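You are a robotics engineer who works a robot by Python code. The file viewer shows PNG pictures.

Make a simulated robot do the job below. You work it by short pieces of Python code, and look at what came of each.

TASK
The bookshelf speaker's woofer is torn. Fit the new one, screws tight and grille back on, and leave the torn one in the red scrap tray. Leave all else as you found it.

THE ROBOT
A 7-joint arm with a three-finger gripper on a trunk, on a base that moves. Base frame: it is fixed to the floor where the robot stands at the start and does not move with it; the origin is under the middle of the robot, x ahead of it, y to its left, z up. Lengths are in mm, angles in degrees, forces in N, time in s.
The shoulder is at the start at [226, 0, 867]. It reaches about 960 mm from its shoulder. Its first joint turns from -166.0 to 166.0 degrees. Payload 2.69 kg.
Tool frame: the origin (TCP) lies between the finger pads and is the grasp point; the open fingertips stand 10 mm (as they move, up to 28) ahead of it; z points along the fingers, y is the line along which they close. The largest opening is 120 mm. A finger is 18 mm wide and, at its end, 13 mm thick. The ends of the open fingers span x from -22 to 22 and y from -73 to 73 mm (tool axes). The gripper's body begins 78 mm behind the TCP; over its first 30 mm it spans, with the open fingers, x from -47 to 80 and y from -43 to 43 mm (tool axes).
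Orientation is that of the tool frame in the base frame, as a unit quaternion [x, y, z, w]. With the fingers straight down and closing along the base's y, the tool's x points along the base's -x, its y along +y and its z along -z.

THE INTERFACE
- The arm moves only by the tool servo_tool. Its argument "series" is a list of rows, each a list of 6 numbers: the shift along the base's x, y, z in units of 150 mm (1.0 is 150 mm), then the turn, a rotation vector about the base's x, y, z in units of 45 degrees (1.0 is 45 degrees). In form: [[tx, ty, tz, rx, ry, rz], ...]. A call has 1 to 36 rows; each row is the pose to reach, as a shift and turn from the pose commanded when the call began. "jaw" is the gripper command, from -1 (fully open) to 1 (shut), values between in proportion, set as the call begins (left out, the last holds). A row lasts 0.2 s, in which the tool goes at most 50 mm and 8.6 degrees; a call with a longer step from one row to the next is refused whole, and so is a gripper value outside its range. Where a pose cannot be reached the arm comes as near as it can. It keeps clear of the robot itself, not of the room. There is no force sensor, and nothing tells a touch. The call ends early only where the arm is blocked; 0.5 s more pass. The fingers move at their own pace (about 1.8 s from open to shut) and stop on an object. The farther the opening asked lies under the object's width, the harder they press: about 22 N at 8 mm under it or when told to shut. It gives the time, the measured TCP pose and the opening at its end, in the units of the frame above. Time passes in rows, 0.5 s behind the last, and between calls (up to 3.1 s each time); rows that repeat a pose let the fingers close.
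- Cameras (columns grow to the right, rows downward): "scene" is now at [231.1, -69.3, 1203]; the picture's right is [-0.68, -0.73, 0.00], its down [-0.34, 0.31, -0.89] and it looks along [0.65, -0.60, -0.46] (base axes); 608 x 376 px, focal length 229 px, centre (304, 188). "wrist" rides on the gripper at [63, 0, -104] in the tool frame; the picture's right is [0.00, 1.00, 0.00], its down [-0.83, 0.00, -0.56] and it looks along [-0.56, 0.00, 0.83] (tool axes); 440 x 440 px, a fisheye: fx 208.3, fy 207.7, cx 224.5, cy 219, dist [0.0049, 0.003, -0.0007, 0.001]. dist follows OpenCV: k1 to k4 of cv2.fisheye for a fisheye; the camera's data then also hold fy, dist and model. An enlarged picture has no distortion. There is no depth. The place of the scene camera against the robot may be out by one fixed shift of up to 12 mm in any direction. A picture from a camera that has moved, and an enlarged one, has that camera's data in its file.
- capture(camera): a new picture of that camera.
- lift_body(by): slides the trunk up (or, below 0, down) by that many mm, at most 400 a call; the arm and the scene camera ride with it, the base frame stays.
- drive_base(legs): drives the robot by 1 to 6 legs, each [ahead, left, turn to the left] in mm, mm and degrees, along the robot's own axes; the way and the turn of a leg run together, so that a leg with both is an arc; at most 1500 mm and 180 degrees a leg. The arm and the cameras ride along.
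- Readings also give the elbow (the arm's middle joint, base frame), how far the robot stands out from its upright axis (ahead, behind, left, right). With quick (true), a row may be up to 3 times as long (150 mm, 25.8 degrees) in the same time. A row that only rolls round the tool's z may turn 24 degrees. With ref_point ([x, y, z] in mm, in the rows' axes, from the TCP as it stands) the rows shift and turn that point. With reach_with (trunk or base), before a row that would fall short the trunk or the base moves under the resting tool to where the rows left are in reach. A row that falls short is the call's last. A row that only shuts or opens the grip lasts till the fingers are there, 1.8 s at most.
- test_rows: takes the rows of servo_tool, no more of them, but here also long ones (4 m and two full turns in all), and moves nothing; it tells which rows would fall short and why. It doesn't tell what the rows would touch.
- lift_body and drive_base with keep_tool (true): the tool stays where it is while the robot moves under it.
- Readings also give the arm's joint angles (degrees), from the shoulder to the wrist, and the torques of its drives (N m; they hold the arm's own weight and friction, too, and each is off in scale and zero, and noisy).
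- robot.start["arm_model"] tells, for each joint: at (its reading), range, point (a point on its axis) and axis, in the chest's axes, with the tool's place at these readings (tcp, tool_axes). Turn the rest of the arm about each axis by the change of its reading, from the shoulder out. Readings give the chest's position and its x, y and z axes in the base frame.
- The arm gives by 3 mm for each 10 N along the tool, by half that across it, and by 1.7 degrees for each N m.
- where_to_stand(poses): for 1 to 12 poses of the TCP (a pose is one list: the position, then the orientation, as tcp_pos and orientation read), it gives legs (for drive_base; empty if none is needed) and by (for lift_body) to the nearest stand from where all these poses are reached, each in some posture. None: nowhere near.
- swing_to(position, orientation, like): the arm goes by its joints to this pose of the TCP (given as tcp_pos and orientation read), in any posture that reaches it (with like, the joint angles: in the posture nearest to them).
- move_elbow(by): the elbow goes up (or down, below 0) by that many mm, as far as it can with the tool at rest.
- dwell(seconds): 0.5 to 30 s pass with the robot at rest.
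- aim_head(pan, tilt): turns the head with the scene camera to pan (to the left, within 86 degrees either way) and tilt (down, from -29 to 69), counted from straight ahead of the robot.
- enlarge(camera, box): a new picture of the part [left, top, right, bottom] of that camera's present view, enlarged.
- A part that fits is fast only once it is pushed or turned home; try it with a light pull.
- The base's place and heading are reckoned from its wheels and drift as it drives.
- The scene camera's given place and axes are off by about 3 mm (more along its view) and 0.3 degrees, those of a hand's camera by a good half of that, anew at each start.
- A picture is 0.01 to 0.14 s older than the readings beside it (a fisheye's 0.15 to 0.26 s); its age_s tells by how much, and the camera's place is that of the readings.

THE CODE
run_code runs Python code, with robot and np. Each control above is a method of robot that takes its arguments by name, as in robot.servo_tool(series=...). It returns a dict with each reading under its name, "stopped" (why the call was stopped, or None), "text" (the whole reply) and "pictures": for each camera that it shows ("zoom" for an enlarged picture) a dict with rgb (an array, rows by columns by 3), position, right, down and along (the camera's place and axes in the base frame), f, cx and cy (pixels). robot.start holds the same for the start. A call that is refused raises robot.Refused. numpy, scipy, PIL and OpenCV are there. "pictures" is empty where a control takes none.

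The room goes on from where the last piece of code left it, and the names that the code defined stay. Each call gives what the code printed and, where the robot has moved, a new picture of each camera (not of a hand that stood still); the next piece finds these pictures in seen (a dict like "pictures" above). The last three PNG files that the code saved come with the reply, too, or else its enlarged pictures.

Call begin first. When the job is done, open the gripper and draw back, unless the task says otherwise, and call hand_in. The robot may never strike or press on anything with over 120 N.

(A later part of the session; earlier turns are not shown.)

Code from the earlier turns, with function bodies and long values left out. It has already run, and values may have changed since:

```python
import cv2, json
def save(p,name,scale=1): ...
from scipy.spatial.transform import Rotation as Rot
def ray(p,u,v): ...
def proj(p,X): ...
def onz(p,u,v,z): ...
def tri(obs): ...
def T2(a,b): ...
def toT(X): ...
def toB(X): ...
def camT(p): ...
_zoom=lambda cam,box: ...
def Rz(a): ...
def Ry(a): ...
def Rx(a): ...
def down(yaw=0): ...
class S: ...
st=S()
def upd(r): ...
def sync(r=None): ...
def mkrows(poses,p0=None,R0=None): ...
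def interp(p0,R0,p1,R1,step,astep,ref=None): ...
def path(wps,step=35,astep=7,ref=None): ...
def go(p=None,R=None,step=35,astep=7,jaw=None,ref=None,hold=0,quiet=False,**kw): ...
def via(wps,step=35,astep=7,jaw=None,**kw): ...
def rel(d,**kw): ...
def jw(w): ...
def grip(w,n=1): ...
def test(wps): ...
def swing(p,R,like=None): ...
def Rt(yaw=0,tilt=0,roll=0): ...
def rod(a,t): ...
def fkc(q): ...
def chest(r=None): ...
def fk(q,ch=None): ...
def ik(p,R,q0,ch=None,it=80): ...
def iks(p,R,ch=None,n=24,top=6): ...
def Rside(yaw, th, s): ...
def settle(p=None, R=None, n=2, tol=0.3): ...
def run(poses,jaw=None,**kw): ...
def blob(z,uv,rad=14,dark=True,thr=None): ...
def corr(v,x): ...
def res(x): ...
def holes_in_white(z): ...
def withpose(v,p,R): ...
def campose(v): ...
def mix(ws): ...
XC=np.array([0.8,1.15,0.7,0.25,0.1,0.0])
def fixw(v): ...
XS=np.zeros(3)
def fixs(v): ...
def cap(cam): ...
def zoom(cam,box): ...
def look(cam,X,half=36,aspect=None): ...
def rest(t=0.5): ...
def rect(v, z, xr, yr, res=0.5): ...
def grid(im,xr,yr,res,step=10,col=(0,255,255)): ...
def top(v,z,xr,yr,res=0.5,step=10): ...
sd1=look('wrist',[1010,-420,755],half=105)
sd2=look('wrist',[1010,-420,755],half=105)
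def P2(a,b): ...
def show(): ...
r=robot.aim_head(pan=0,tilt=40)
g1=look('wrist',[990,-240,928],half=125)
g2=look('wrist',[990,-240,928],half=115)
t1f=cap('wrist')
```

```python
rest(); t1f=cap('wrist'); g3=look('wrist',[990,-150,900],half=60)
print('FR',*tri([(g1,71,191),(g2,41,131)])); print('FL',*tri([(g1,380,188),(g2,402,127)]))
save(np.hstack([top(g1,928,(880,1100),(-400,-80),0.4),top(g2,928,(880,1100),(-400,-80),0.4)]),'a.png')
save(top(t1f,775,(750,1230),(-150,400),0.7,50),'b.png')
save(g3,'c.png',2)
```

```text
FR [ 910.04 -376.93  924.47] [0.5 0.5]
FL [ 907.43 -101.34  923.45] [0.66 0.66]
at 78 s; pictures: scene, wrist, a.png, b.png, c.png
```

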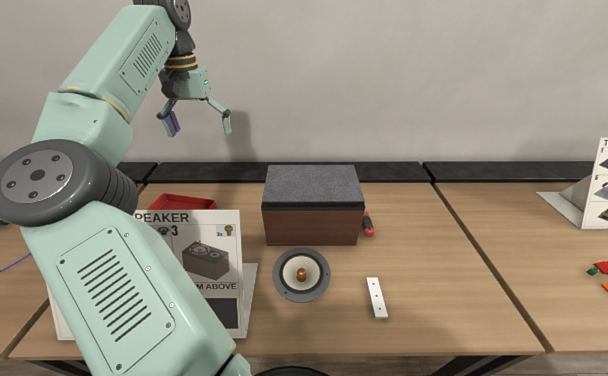

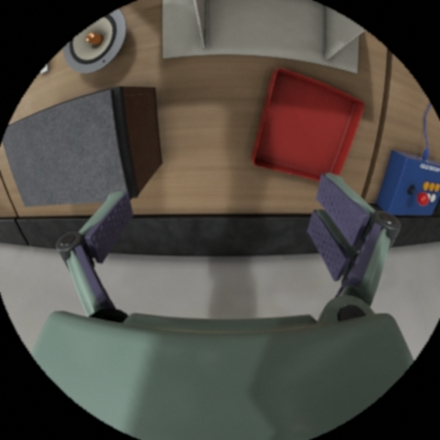

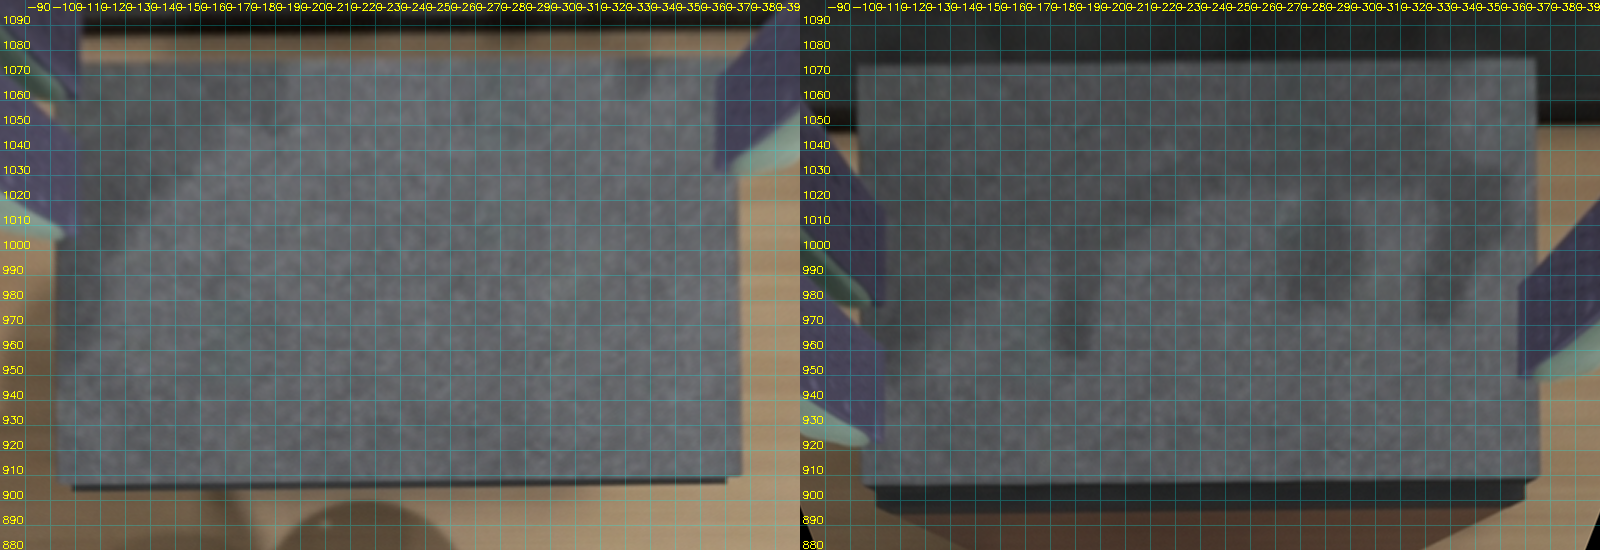

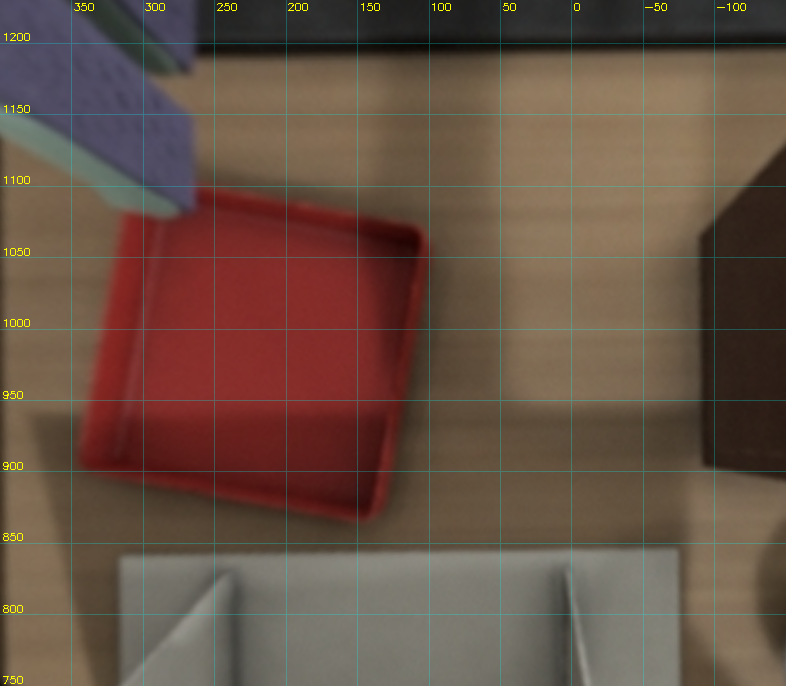

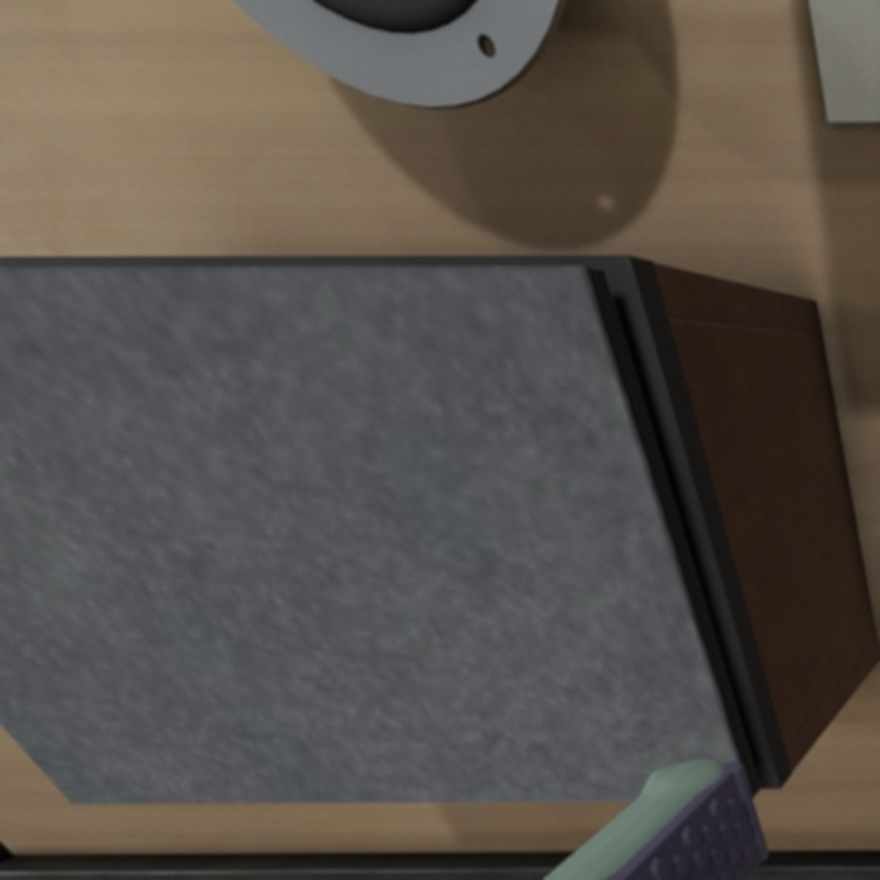

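```python
via([([900,-200,1090],down(0)),([820,-330,1060],down(0))]); sync()
def ikpath(wps,q0,ch=None,step=40,astep=10,verbose=True):
    q=np.array(q0,float); p0,R0=np.array(wps[0][0],float),wps[0][1]
    q,e,m,el=ik(p0,R0,q,ch); 
    if verbose: print('  ',p0,q.round(0),'e%.3f m%.0f'%(e,m),el.round(0))
    worst=m if e<0.01 else -1; qs=[q]
    for p,R in wps[1:]:
        p=np.array(p,float); mm=999
        for pp,RR in interp(p0,R0,p,R,step,astep):
            q,e,m,el=ik(pp,RR,q,ch,it=28); mm=min(mm,m if e<0.01 else -1)
        if verbose: print('  ',p,q.round(0),'e%.3f m%.0f'%(e,mm),el.round(0))
        worst=min(worst,mm); p0,R0=p,R; qs.append(q)
    return worst,qs
c,C=chest()
for d in [(-200,-100,0),(-220,-100,-80)]:
  ch=(c+d,C)
  wps=[([890,-245,940],Rside(0,50,1)),([905,-245,930],Rside(0,0,1)),([900,-245,1000],Rside(0,0,1)),([800,-600,1000],Rside(0,0,1)),([630,-600,770],Rside(0,5,1))]
  for q0 in ([-55,102,86,115,-61,-68,21],[-54,92,80,115,124,77,-154],[59,82,-73,115,53,-81,142],[50,82,-73,115,-130,81,-40]):
    print(d,q0); ikpath(wps,q0,ch)
```

```text
t 81.3 p [ 818.9 -333.8 1060.1] err [-1.1 -3.8  0.1] rerr [ 0.4 -0.  -0.3] w 119.5 q [-44. 117.  66. 109.  56. 102. 106.] elb [ 695.   -8. 1204.] 
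(-200, -100, 0) [-55, 102, 86, 115, -61, -68, 21]
   [ 890. -245.  940.] [-59.  95.  80. 103. -68. -70.  42.] e0.000 m29 [ 462.  -20. 1064.]
   [ 905. -245.  930.] [-69.  59.  86. 116.  10. -45.  23.] e0.000 m29 [390. -32. 845.]
   [ 900. -245. 1000.] [-67.  66.  80. 119.  -0. -50.  26.] e0.000 m28 [407. -16. 889.]
   [ 800. -600. 1000.] [-10.  52.  68. 118.  30. -91.  33.] e0.000 m21 [ 540. -288.  820.]
   [ 630. -600.  770.] [-44.  20. 118. 123.  64. -86.  23.] e0.000 m22 [ 343. -258.  685.]
(-200, -100, 0) [-54, 92, 80, 115, 124, 77, -154]
   [ 890. -245.  940.] [ -57.   89.   76.  103.  116.   75. -135.] e0.000 m35 [ 468.  -22. 1033.]
   [ 905. -245.  930.] [-37.  22.  33. 117. 164.  44. -96.] e0.158 m-1 [ 386. -227.  706.]
   [ 900. -245. 1000.] [-18.  27.  11. 120. 164.  55. -89.] e0.126 m-1 [ 431. -254.  724.]
   [ 800. -600. 1000.] [ -17.   91.   95.  120.  164.  101. -172.] e0.460 m-1 [ 600. -233. 1033.]
   [ 630. -600.  770.] [ -10.   75.  126.  135.  164.  115. -172.] e1.124 m-1 [ 587. -274.  915.]
(-200, -100, 0) [59, 82, -73, 115, 53, -81, 142]
   [ 890. -245.  940.] [ 42.  84. -72. 103.  54. -87. 145.] e0.000 m27 [ 537. -522. 1004.]
   [ 905. -245.  930.] [ 47.  40. -71. 116. -18. -55. 139.] e0.000 m26 [ 433. -460.  760.]
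   [ 900. -245. 1000.] [ 40.  44. -60. 119. -10. -62. 132.] e0.000 m28 [ 465. -453.  781.]
   [ 800. -600. 1000.] [ 90.  44. -59. 118.  52. -41.  89.] e0.000 m21 [ 278. -570.  782.]
   [ 630. -600.  770.] [ 147.   45. -114.  123.   94.  -22.   37.] e0.000 m17 [  60. -468.  764.]
(-200, -100, 0) [50, 82, -73, 115, -130, 81, -40]
   [ 890. -245.  940.] [  43.   88.  -75.  103. -123.   84.  -33.] e0.000 m31 [ 534. -527. 1024.]
   [ 905. -245.  930.] [  20.  124. -146.  118. -164.   75.   63.] e0.417 m-1 [ 548. -398. 1207.]
   [ 900. -245. 1000.] [  39.  124. -121.  120. -164.   69.   45.] e0.308 m-1 [ 504. -479. 1216.]
   [ 800. -600. 1000.] [  81.   36.  -46.  118. -128.   48.  -99.] e0.000 m-1 [ 309. -532.  753.]
   [ 630. -600.  770.] [ 108.  -10.  -40.  123. -110.   75. -153.] e0.000 m19 [ 279. -279.  671.]
(-220, -100, -80) [-55, 102, 86, 115, -61, -68, 21]
   [ 890. -245.  940.] [-54.  99.  73.  94. -74. -76.  48.] e0.000 m25 [ 460.  -40. 1015.]
   [ 905. -245.  930.] [-63.  66.  77. 115.  -2. -49.  29.] e0.000 m31 [407. -28. 810.]
   [ 900. -245. 1000.] [-61.  73.  70. 115. -12. -53.  31.] e0.000 m32 [422. -19. 855.]
   [ 800. -600. 1000.] [ -9.  68.  66. 114.  16. -95.  30.] e0.000 m20 [ 565. -283.  826.]
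   [ 630. -600.  770.] [-13.   1.  73. 129.  66. -71.  44.] e0.000 m18 [ 249. -337.  590.]
(-220, -100, -80) [-54, 92, 80, 115, 124, 77, -154]
   [ 890. -245.  940.] [ -53.   95.   70.   94.  109.   79. -131.] e0.000 m29 [467. -42. 995.]
   [ 905. -245.  930.] [ -50.   43.   53.  115.  164.   51. -119.] e0.186 m-1 [ 415. -123.  703.]
   [ 900. -245. 1000.] [ -47.   52.   48.  115.  164.   58. -120.] e0.079 m-1 [ 447. -106.  747.]
   [ 800. -600. 1000.] [ -17.   96.   86.  115.  164.   98. -172.] e0.246 m-1 [ 578. -236.  990.]
   [ 630. -600.  770.] [ -11.   80.  115.  137.  164.  115. -172.] e0.900 m-1 [ 577. -271.  870.]
(-220, -100, -80) [59, 82, -73, 115, 53, -81, 142]
   [ 890. -245.  940.] [ 38.  92. -67.  94.  61. -89. 141.] e0.000 m26 [ 529. -503.  979.]
   [ 905. -245.  930.] [ 41.  52. -64. 115.  -8. -62. 140.] e0.000 m27 [ 467. -478.  741.]
   [ 900. -245. 1000.] [ 35.  56. -54. 115.  -2. -68. 132.] e0.000 m32 [ 496. -462.  765.]
   [ 800. -600. 1000.] [ 76.  49. -43. 114.  51. -51.  92.] e0.000 m25 [ 320. -583.  735.]
   [ 630. -600.  770.] [113.   0. -53. 129.  66. -70.  45.] e0.000 m18 [ 243. -341.  590.]
(-220, -100, -80) [50, 82, -73, 115, -130, 81, -40]
   [ 890. -245.  940.] [  39.   94.  -68.   94. -117.   87.  -39.] e0.000 m28 [ 526. -506.  987.]
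   [ 905. -245.  930.] [  41.  121. -116.  115. -164.   66.   38.] e0.264 m-1 [ 486. -492. 1122.]
   [ 900. -245. 1000.] [  49.  113.  -97.  115. -164.   63.   18.] e0.121 m-1 [ 469. -536. 1089.]
   [ 800. -600. 1000.] [  86.   59.  -57.  114. -128.   41.  -77.] e0.000 m-1 [ 279. -622.  779.]
   [ 630. -600.  770.] [ 141.   34.  -98.  129. -106.   39. -121.] e0.000 m18 [  96. -457.  647.]
at 82 s; pictures: scene, wrist
```

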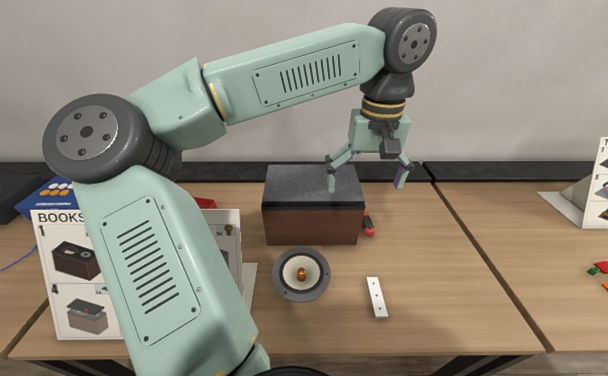

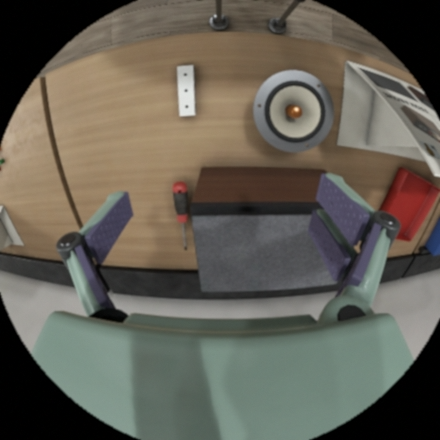

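```python
r=robot.drive_base(legs=[[-220,-80,0]]); sync(r); show(); print(r['robot x, y, heading'],chest()[0])
q,e,m,el=ik([720,-420,1120],Rside(0,45,1),[-55,102,86,115,-61,-68,21]); print(q,e,m,el)
swing([720,-420,1120],Rside(0,45,1),like=q)
```

```text
t 83.8 p [ 599.6 -408.2 1060.1] err [0. 0. 0.] rerr [0. 0. 0.] w 119.5 q [-44. 116.  66. 109.  56. 102. 106.] elb [ 470.  -87. 1204.] 
[-114.1, -261.7, -22.9] [ 124.81 -284.53 1028.9 ]
[-41.22 109.37  59.15 116.4  -76.97 -98.19  15.33] 5.898635238578606e-06 14.628666358200249 [ 494.03  -84.46 1165.52]
t 88.9 p [ 719.7 -419.4 1119.9] err [-0.3  0.6 -0.1] rerr [-0.3  0.1 -0.1] w 119.5 q [-41. 108.  59. 117. -76. -99.  16.] elb [ 497.  -83. 1161.]
at 89 s; pictures: scene, wrist
```

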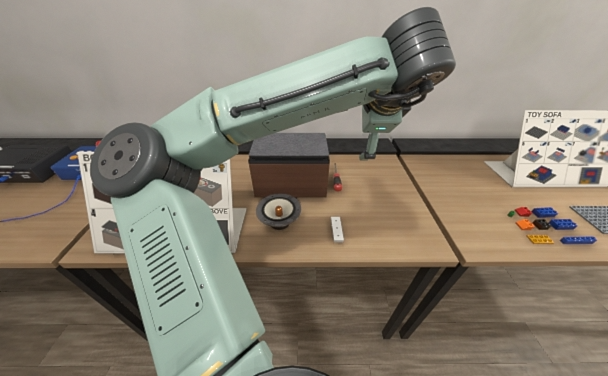

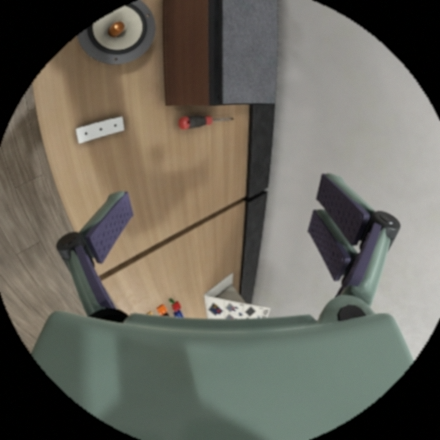

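```python
go([800,-300,1030],jaw=jw(44)); go([850,-245,985],hold=3); rest(); show()
f1=zoom('wrist',[150,140,290,280]); save(f1,'a.png',2)
def intool(v,u,vv,y):
    o,d=ray(v,u,vv); o=v['tR'].T@(o-v['tp']); d=v['tR'].T@d; return o+d*(y-o[1])/d[1]
h1=cap('wrist')
```

```text
t 90.3 p [ 799.3 -299.4 1029. ] err [-0.7  0.6 -1. ] rerr [-0.3  0.3 -0.3] w 43.6 q [-55.  94.  67. 116. -66. -86.  31.] elb [ 458.   -8. 1073.] 
t 91.5 p [ 850.9 -245.3  982.3] err [ 0.9 -0.3 -2.7] rerr [-0.3  0.2 -0.1] w 43.6 q [-58.  90.  72. 109. -62. -78.  40.] elb [ 442.    3. 1039.] 
t 92.0 p [ 850.7 -245.4  982.6] err [ 0.7 -0.4 -2.4] rerr [-0.3  0.2 -0.1] w 43.6 q [-58.  90.  72. 109. -62. -78.  40.] elb [ 444.    4. 1037.]
at 92 s; pictures: scene, wrist, a.png
```

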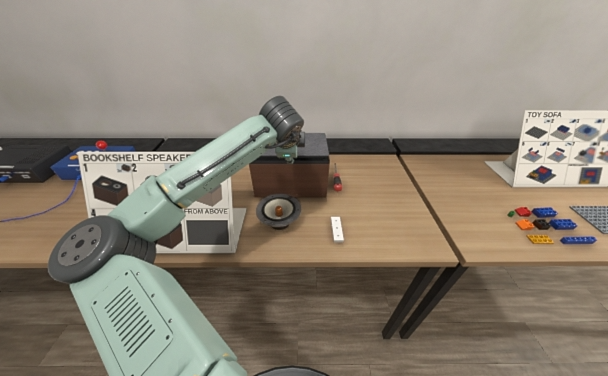

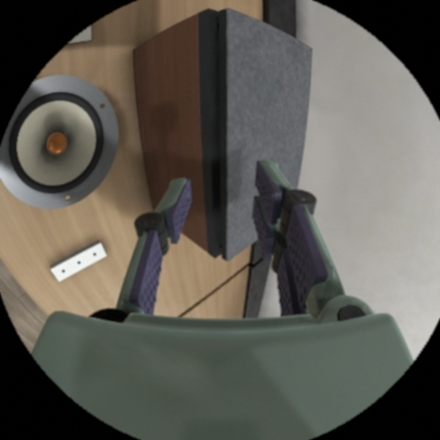

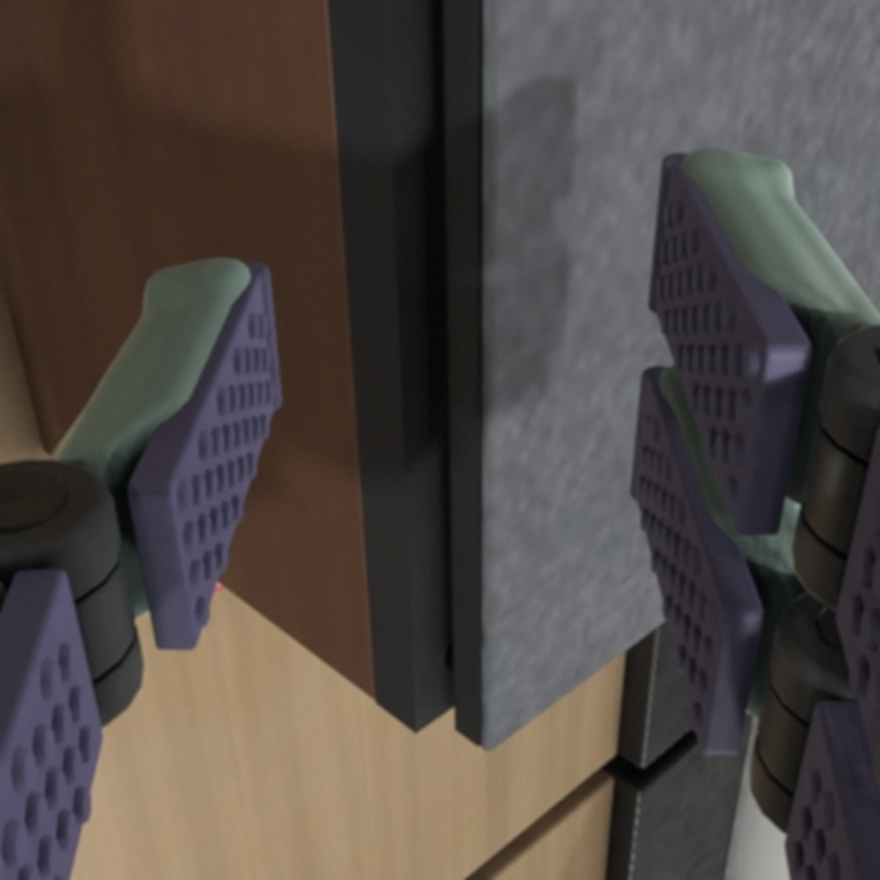

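```python
def intoolx(v,u,vv,x):
    o,d=ray(v,u,vv); o=v['tR'].T@(o-v['tp']); d=v['tR'].T@d; return o+d*(x-o[0])/d[0]
for uv,x,y in [((270,268),9,-21.8),((282,402),-9,-21.8),((664,157),22,21.8),((650,305),4,21.8),((644,371),-4,21.8),((632,495),-22,21.8),((160,490),9,-21.8),((765,345),22,21.8)]:
    print(intoolx(f1,uv[0]/2,uv[1]/2,x),intool(f1,uv[0]/2,uv[1]/2,y))
go([850,-245,925],Rside(0,5,1),hold=2); rest(); show()
f2=zoom('wrist',[150,140,290,280]); save(f2,'a.png',2)
```

```text
[  9.   -21.07  22.54] [  7.24 -21.8   26.77]
[ -9.   -21.41  24.25] [-10.22 -21.8   26.47]
[22.   21.71 21.65] [21.83 21.8  22.19]
[ 4.   22.13 24.11] [ 4.9  21.8  22.12]
[-4.   22.   23.08] [-3.39 21.8  21.91]
[-22.    22.09  23.75] [-20.87  21.8   22.02]
[  9.   -23.6  -23.07] [ 12.87 -21.8  -29.02]
[ 22.    23.11 -23.01] [ 24.32  21.8  -27.75]
t 94.3 p [ 849.6 -245.4  925.6] err [-0.4 -0.4  0.6] rerr [ 0.1 -0.  -0. ] w 43.6 q [-70.  64.  90. 124.   5. -54.  22.] elb [368.  10. 870.] 
t 94.8 p [ 849.6 -245.4  925.6] err [-0.4 -0.4  0.6] rerr [ 0.1 -0.  -0. ] w 43.6 q [-70.  64.  90. 124.   5. -54.  22.] elb [368.  10. 870.]
at 95 s; pictures: scene, wrist, a.png
```

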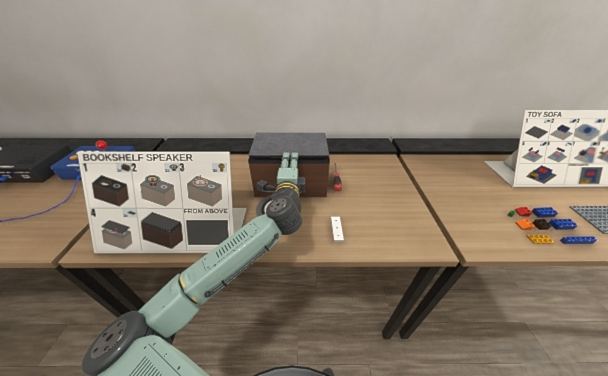

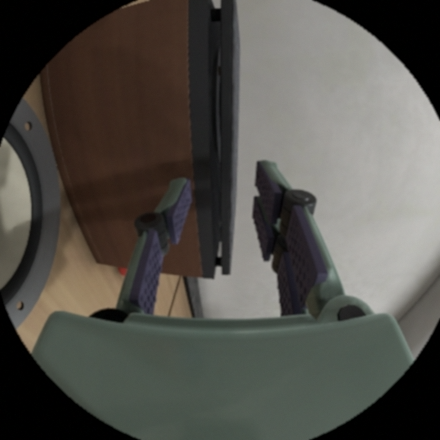

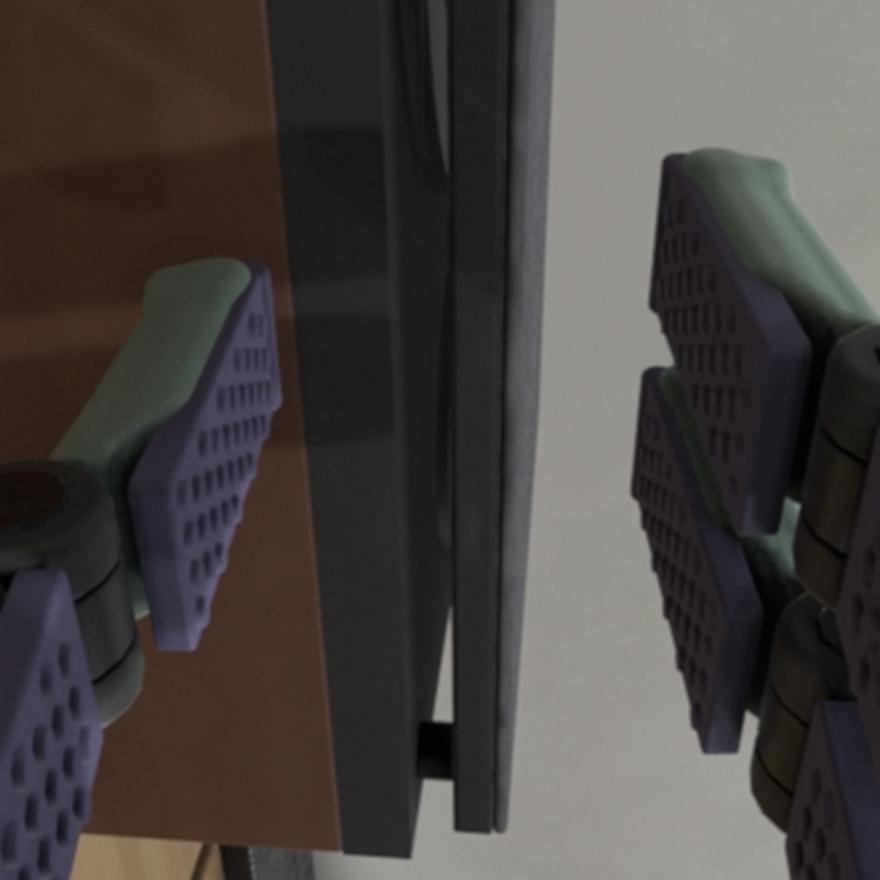

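```python
def plane(v,a,b,s=2):
    o,d1=ray(v,a[0]/s,a[1]/s); _,d2=ray(v,b[0]/s,b[1]/s); n=np.cross(d1,d2); n/=np.linalg.norm(n); return n,n@o
def line_at_y(pls,y):
    A=np.array([p[0] for p in pls]); b=np.array([p[1] for p in pls])-A[:,1]*y
    xz=np.linalg.lstsq(A[:,[0,2]],b,rcond=None)[0]; return np.array([xz[0],y,xz[1]])
for n,a,b in [('baf top',(416,731),(411,858)),('baf bot',(375,697),(343,853)),('gr bot',(457,729),(456,830)),('gr top',(489,750),(505,832))]:
    print(n,*tri([(f1,a[0]/2,a[1]/2),(f2,b[0]/2,b[1]/2)]))
def enh(v,g=0.55):
    return (255*(v['rgb']/255.)**g).astype(np.uint8)
for v in (f1,f2):
    for row in (30,330):
        print(row,v['rgb'][row-3:row+4,125:285].mean((0,2)).round(0).astype(int).tolist())
save(np.hstack([enh(f1)[:,120:320],enh(f2)[:,120:320]]),'a.png',2.5)
```

```text
baf top [ 907.63 -376.6   910.29] [0.63 0.63]
baf bot [ 907.3  -375.63  896.46] [0.95 0.95]
gr bot [ 912.11 -372.74  919.04] [0.49 0.49]
gr top [ 912.02 -372.08  929.  ] [0.59 0.59]
30 [58, 58, 59, 58, 58, 58, 58, 58, 58, 57, 57, 57, 57, 57, 57, 57, 58, 58, 59, 59, 60, 60, 60, 60, 60, 60, 59, 58, 59, 59, 58, 58, 58, 59, 60, 60, 60, 59, 62, 68, 62, 48, 40, 40, 40, 40, 40, 40, 40, 40, 40, 40, 39, 39, 39, 40, 39, 39, 40, 39, 39, 39, 39, 39, 38, 39, 38, 38, 40, 40, 40, 40, 40, 39, 39, 39, 39, 38, 39, 39, 38, 38, 37, 36, 36, 34, 33, 31, 29, 25, 21, 16, 12, 10, 9, 10, 17, 26, 33, 34, 35, 35, 35, 36, 35, 36, 36, 35, 36, 37, 37, 37, 37, 37, 30, 32, 57, 78, 87, 92, 92, 93, 95, 97, 101, 103, 104, 105, 106, 106, 107, 108, 107, 107, 106, 105, 105, 105, 105, 105, 105, 105, 104, 104, 104, 103, 103, 102, 102, 101, 101, 101, 102, 102, 103, 102, 103, 102, 102, 101]
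330 [135, 135, 136, 137, 138, 138, 139, 138, 137, 136, 136, 136, 137, 138, 137, 136, 136, 137, 138, 139, 142, 142, 143, 144, 144, 144, 144, 144, 144, 144, 144, 142, 138, 130, 121, 110, 101, 92, 83, 76, 69, 65, 63, 63, 62, 62, 62, 62, 62, 61, 61, 61, 60, 60, 60, 60, 61, 61, 62, 64, 64, 53, 44, 43, 43, 43, 43, 43, 43, 43, 43, 43, 43, 42, 43, 43, 43, 43, 43, 43, 44, 46, 48, 48, 48, 47, 47, 46, 44, 43, 43, 41, 40, 39, 39, 38, 34, 23, 11, 8, 10, 21, 32, 37, 37, 37, 38, 38, 38, 37, 38, 38, 38, 39, 40, 54, 78, 91, 94, 97, 101, 105, 109, 112, 113, 112, 110, 109, 110, 112, 115, 116, 114, 113, 112, 111, 111, 113, 114, 114, 115, 115, 114, 113, 113, 112, 112, 111, 110, 110, 110, 110, 111, 112, 113, 113, 114, 115, 114, 114]
30 [48, 48, 48, 48, 48, 48, 48, 52, 56, 55, 46, 36, 34, 34, 34, 34, 34, 35, 35, 34, 34, 34, 35, 35, 35, 34, 34, 35, 35, 35, 35, 35, 35, 35, 34, 35, 35, 35, 35, 35, 35, 35, 35, 35, 35, 35, 35, 35, 35, 36, 35, 35, 36, 35, 35, 35, 35, 36, 35, 35, 35, 36, 35, 35, 37, 40, 41, 41, 40, 37, 33, 30, 27, 24, 21, 18, 18, 22, 25, 26, 26, 26, 25, 22, 20, 21, 23, 20, 19, 23, 36, 52, 59, 60, 61, 61, 62, 59, 43, 24, 17, 21, 27, 31, 32, 32, 32, 32, 32, 32, 32, 32, 32, 32, 32, 32, 31, 32, 32, 31, 32, 32, 32, 35, 38, 38, 37, 39, 33, 21, 20, 29, 41, 55, 64, 70, 74, 74, 74, 79, 86, 89, 90, 92, 96, 98, 97, 96, 96, 97, 101, 119, 140, 146, 145, 145, 145, 145, 145, 145]
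330 [53, 52, 53, 52, 53, 53, 53, 53, 53, 53, 53, 53, 53, 53, 53, 53, 53, 53, 53, 53, 52, 52, 52, 53, 52, 52, 52, 52, 52, 52, 52, 52, 52, 52, 54, 59, 62, 52, 42, 39, 40, 40, 40, 40, 40, 40, 40, 40, 40, 40, 40, 41, 41, 41, 41, 40, 41, 41, 41, 41, 40, 41, 40, 41, 41, 41, 41, 42, 41, 41, 41, 41, 41, 41, 42, 42, 44, 47, 47, 45, 41, 37, 34, 33, 32, 32, 32, 33, 34, 35, 35, 37, 38, 39, 47, 85, 129, 149, 152, 149, 126, 76, 30, 29, 37, 40, 40, 40, 40, 40, 41, 40, 41, 40, 41, 41, 41, 41, 43, 45, 46, 46, 41, 29, 32, 52, 66, 74, 79, 83, 88, 94, 96, 98, 111, 135, 148, 148, 148, 148, 148, 148, 148, 147, 148, 148, 147, 147, 148, 147, 147, 147, 148, 148, 148, 148, 148, 148, 148, 148]
at 95 s; pictures: a.png
```

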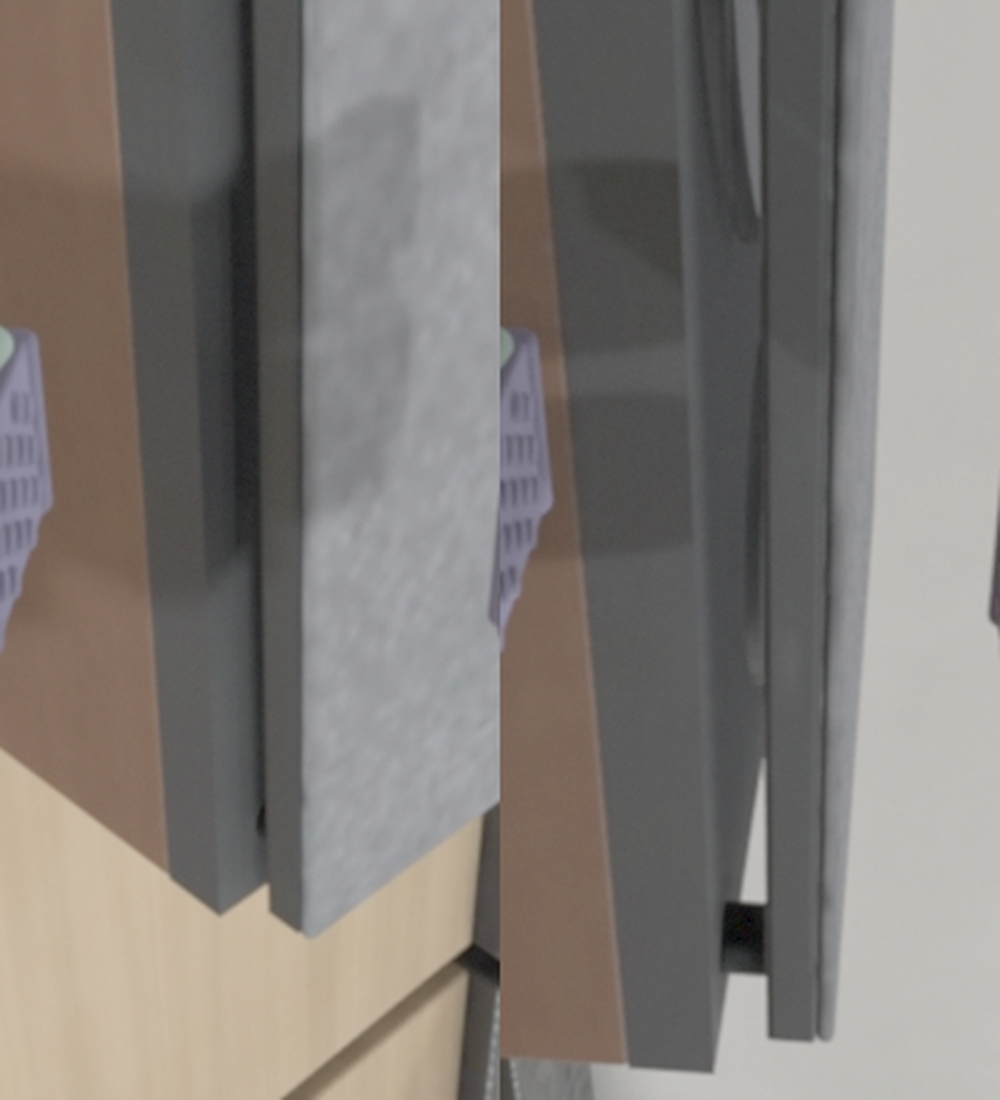

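```python
def edgecol(v,row,c0,c1):
    g=v['rgb'][row-3:row+4].astype(float).mean((0,2)); d=np.abs(np.diff(g)); i=c0+np.argmax(d[c0:c1]); w=d[i-1:i+2]; return i+0.5+(w[2]-w[0])/w.sum()
E={}
for n,a,b in [('baf bot',[(30,160,170),(330,181,190)],[(30,132,140),(330,160,168)]),('gr bot',[(30,220,226),(330,225,230)],[(30,225,231),(330,224,228)]),('gr top',[(30,239,245),(330,237,244)],[(30,255,262),(330,249,254)])]:
    pl=[]
    for v,s in ((f1,a),(f2,b)):
        pts=[(edgecol(v,*k),k[0]) for k in s]; pl.append(plane(v,*pts,s=1))
    E[n]=line_at_y(pl,-245); print(n,E[n],line_at_y(pl,-372),pts)
pl=plane(f2,(edgecol(f2,30,186,195),30),(edgecol(f2,330,198,204),330),1)
x=E['baf bot'][0]; print('baf top z',(pl[1]-pl[0][0]*x-pl[0][1]*-245)/pl[0][2])
```

```text
baf bot [ 905.92 -245.    895.91] [ 907.96 -372.    896.05] [(np.float64(134.90238095238095), 30), (np.float64(162.1963906581741), 330)]
gr bot [ 909.03 -245.    919.33] [ 912.   -372.    918.08] [(np.float64(226.53521126760563), 30), (np.float64(225.69662243667068), 330)]
gr top [ 909.22 -245.    927.55] [ 911.73 -372.    927.12] [(np.float64(257.4031377899045), 30), (np.float64(249.80229591836735), 330)]
baf top z 911.2066589799344
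at 95 s; pictures: none, as the robot has not moved
```

```python
TIP=np.array([0,-21.8,23.3])
def gotip(t,R=None,ref=None,**kw):
    ref=TIP if ref is None else ref
    R=st.cR if R is None else R
    return go(np.array(t,float)-R@ref,R,ref=ref,**kw)
def tipnow(ref=None): return st.p+st.R@(TIP if ref is None else ref)
RH=Rside(1.1,43,1)
gotip([885,-245,917],RH,hold=2); rest(); print(tipnow())
gotip([903,-245,916.8],step=6,hold=2); rest(); print(tipnow(),st.tau)
f3=zoom('wrist',[165,150,245,230]); print(f3['tp']+f3['tR']@TIP)
def draw(v,segs,g=0.55,s=2):
    im=cv2.resize(enh(v,g),None,fx=s,fy=s,interpolation=cv2.INTER_CUBIC)
    for a,b,col in segs:
        pts=proj(v,np.linspace(a,b,12)); pts=((pts+0.5)*s-0.5)
        cv2.polylines(im,[np.round(pts*16).astype(np.int32)],False,col,1,cv2.LINE_AA,4)
    return im
def eline(x,z): return (np.array([x-0.02*60,-185,z]),np.array([x+0.02*60,-305,z]))
EDG=[(*eline(905.8,910.6),(255,0,0)),(*eline(909.3,919.1),(0,255,0)),(*eline(909.3,928),(0,255,255)),(*eline(905.8,896),(255,255,0))]
save(draw(f3,EDG),'a.png')
```

```text
t 96.6 p [ 882.2 -244.7  949.5] err [-0.7  0.3  0.7] rerr [ 0.2  0.1 -0.3] w 43.6 q [-55.  90.  76. 105. -57. -73.  39.] elb [ 455.   -7. 1022.] 
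[ 884.12 -244.69  917.56]
t 98.4 p [ 899.8 -245.5  949.9] err [-1.  -0.4  1.3] rerr [ 0.1  0.2 -0.2] w 43.6 q [-53.  90.  76. 101. -57. -72.  40.] elb [ 464.  -14. 1025.] 
[ 901.77 -245.41  917.96] [  0.48  19.74 -10.44   0.55   0.93   0.79   0.  ]
[ 901.74 -244.91  917.86]
at 99 s; pictures: scene, wrist, a.png
```

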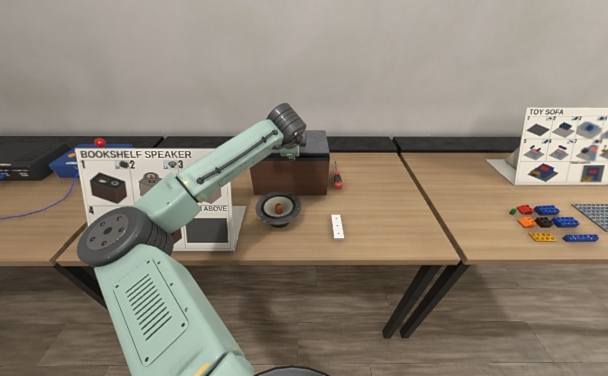

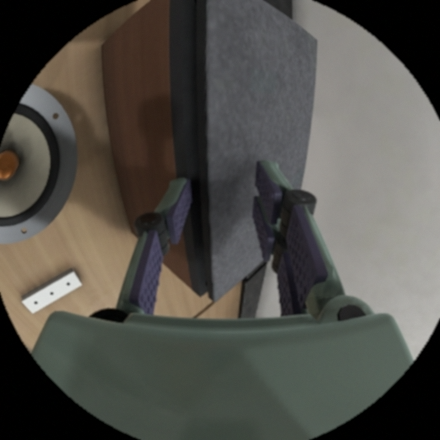

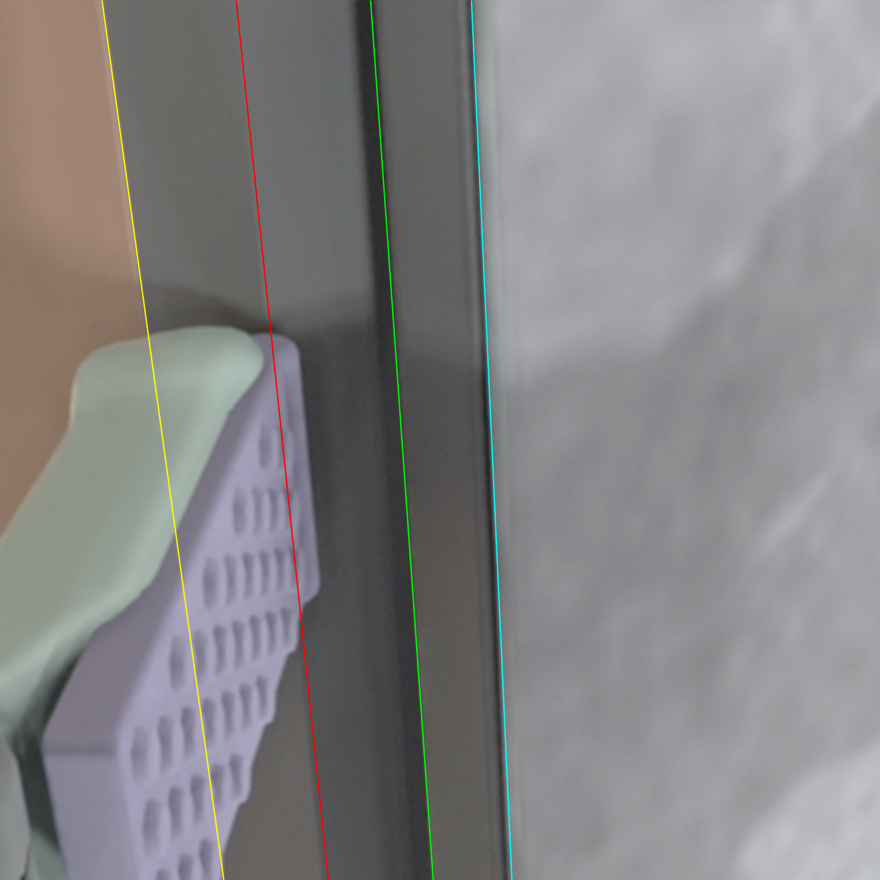

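```python
gotip([908,-245,915],step=3,hold=2); rest(); print(tipnow(),st.tau); a=zoom('wrist',[165,150,245,230]); print(a['tp']+a['tR']@TIP)
gotip([913.3,-245,915.2],step=2,hold=2); rest(); print(tipnow(),st.tau); b=zoom('wrist',[165,150,245,230]); print(b['tp']+b['tR']@TIP)
save(np.hstack([draw(a,EDG),draw(b,EDG)]),'a.png')
```

```text
t 99.9 p [ 904.8 -245.1  950.6] err [-1.  -0.1  3.8] rerr [ 0.1  0.2 -0.2] w 43.6 q [-52.  89.  76. 100. -57. -72.  41.] elb [ 467.  -18. 1026.] 
[ 906.91 -245.07  918.46] [ 0.65 19.12 -9.13 -0.25  0.85  0.79  0.01]
[ 906.24 -245.1   917.34]
t 101.4 p [ 906.2 -246.6  952. ] err [-4.9 -1.6  5. ] rerr [ 0.1  0.7 -0.2] w 44.6 q [-52.  90.  76.  99. -58. -72.  41.] elb [ 471.  -19. 1028.] 
[ 908.19 -246.45  920.44] [ 1.05 18.29 -8.02 -1.62  1.3   1.29  0.02]
[ 908.32 -245.96  920.39]
at 102 s; pictures: scene, wrist, a.png
```

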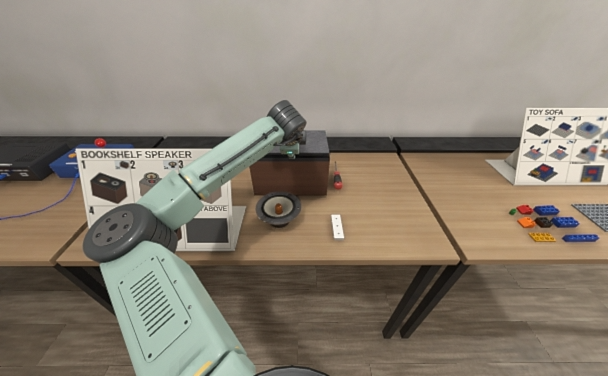

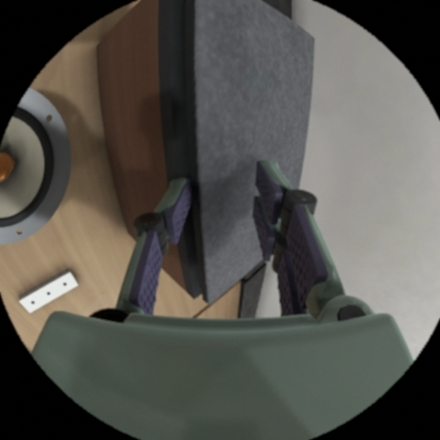

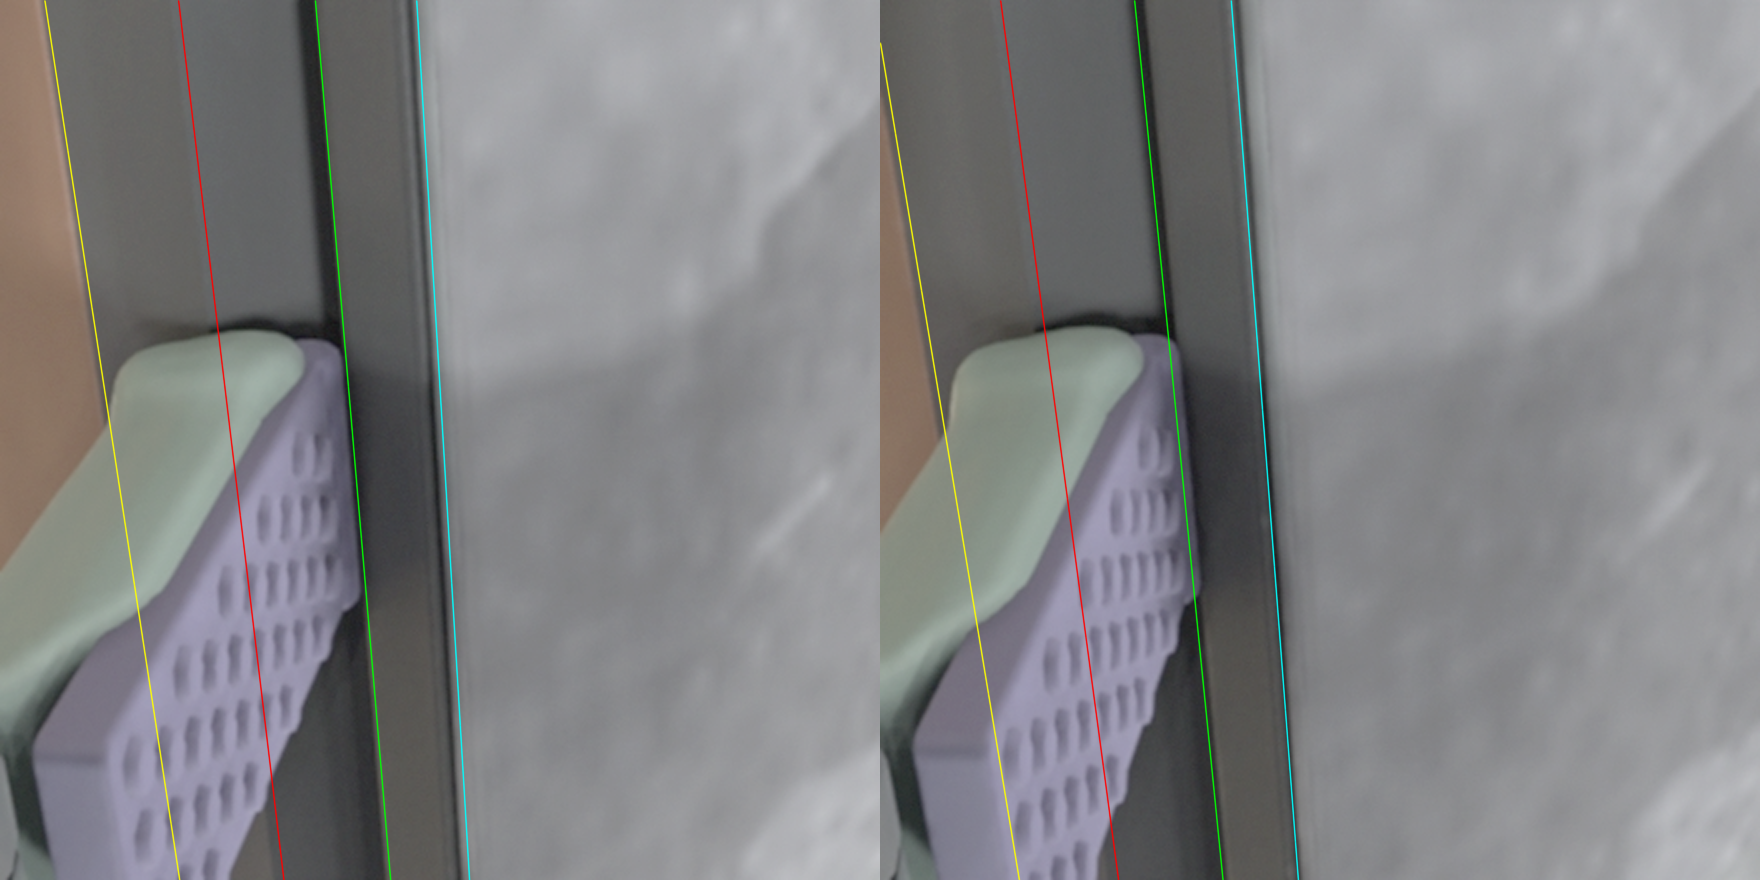

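```python
ims=[]
for t in ([911,-245,919],[911,-245,923],[911,-245,927]):
    gotip(t,step=2,hold=2,quiet=True); rest(); a=zoom('wrist',[165,150,245,230]); print(t,(a['tp']+a['tR']@TIP),st.w,st.tau); ims.append(draw(a,EDG)[100:750,0:600])
save(np.hstack(ims),'a.png')
```

```text
[911, -245, 919] [ 910.62 -244.58  920.76] 43.7 [  0.17  20.06 -10.21  -0.02   1.15   0.96  -0.01]
[911, -245, 923] [ 911.03 -245.13  923.4 ] 43.7 [  0.46  20.47 -10.64   0.39   1.     0.95   0.01]
[911, -245, 927] [ 909.95 -244.29  927.72] 43.7 [  0.73  21.06 -10.69  -0.05   0.91   0.87   0.03]
at 106 s; pictures: scene, wrist, a.png
```

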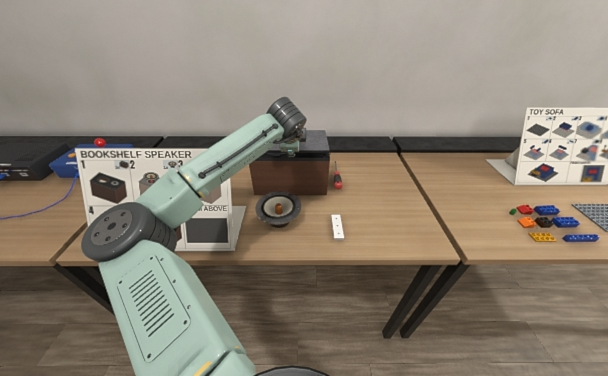

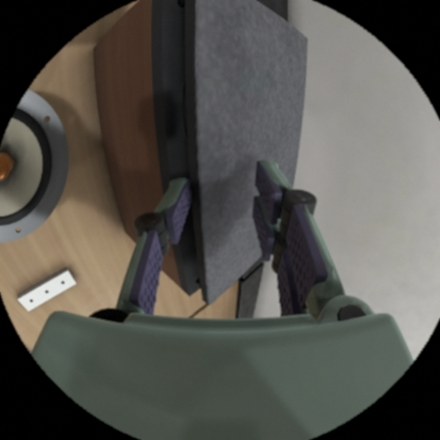

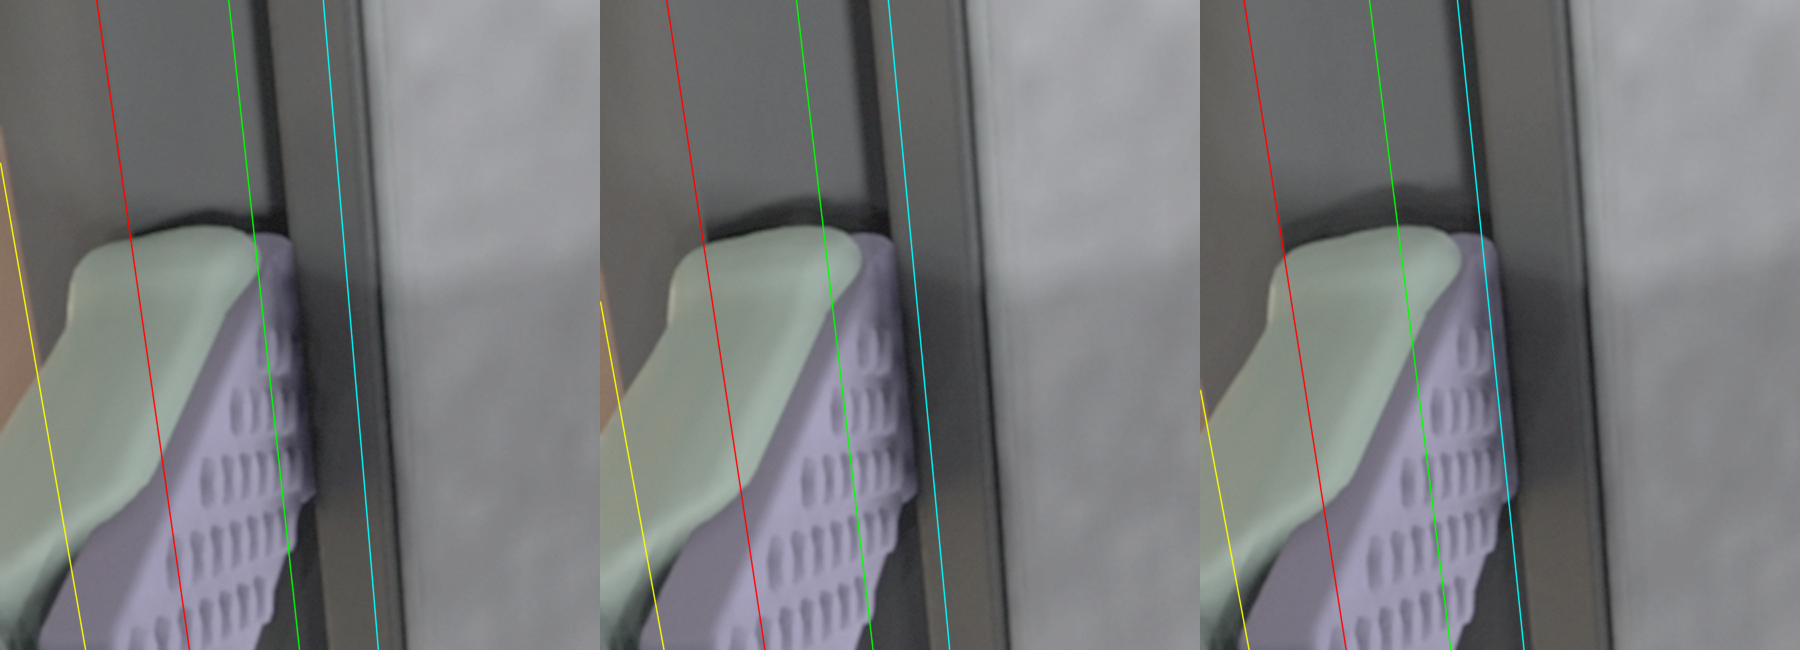

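```python
gotip([912,-245,927.5],step=2,quiet=True)
gotip([912.5,-245,928.5],Rside(1.1,25,1),step=8,astep=2.5,hold=2); rest(); a=zoom('wrist',[150,140,290,280]); print((a['tp']+a['tR']@TIP),st.w,st.tau)
save(draw(a,EDG),'a.png')
```

```text
t 109.1 p [ 900.  -245.4  958. ] err [-0.6 -0.2 -0.1] rerr [-0.   0.1 -0.1] w 43.7 q [-58.  82.  79. 111. -33. -64.  30.] elb [440.   3. 981.] 
[ 911.49 -244.94  928.48] 43.7 [  0.91  19.18 -10.81   1.27   1.28   0.89  -0.02]
at 110 s; pictures: scene, wrist, a.png
```

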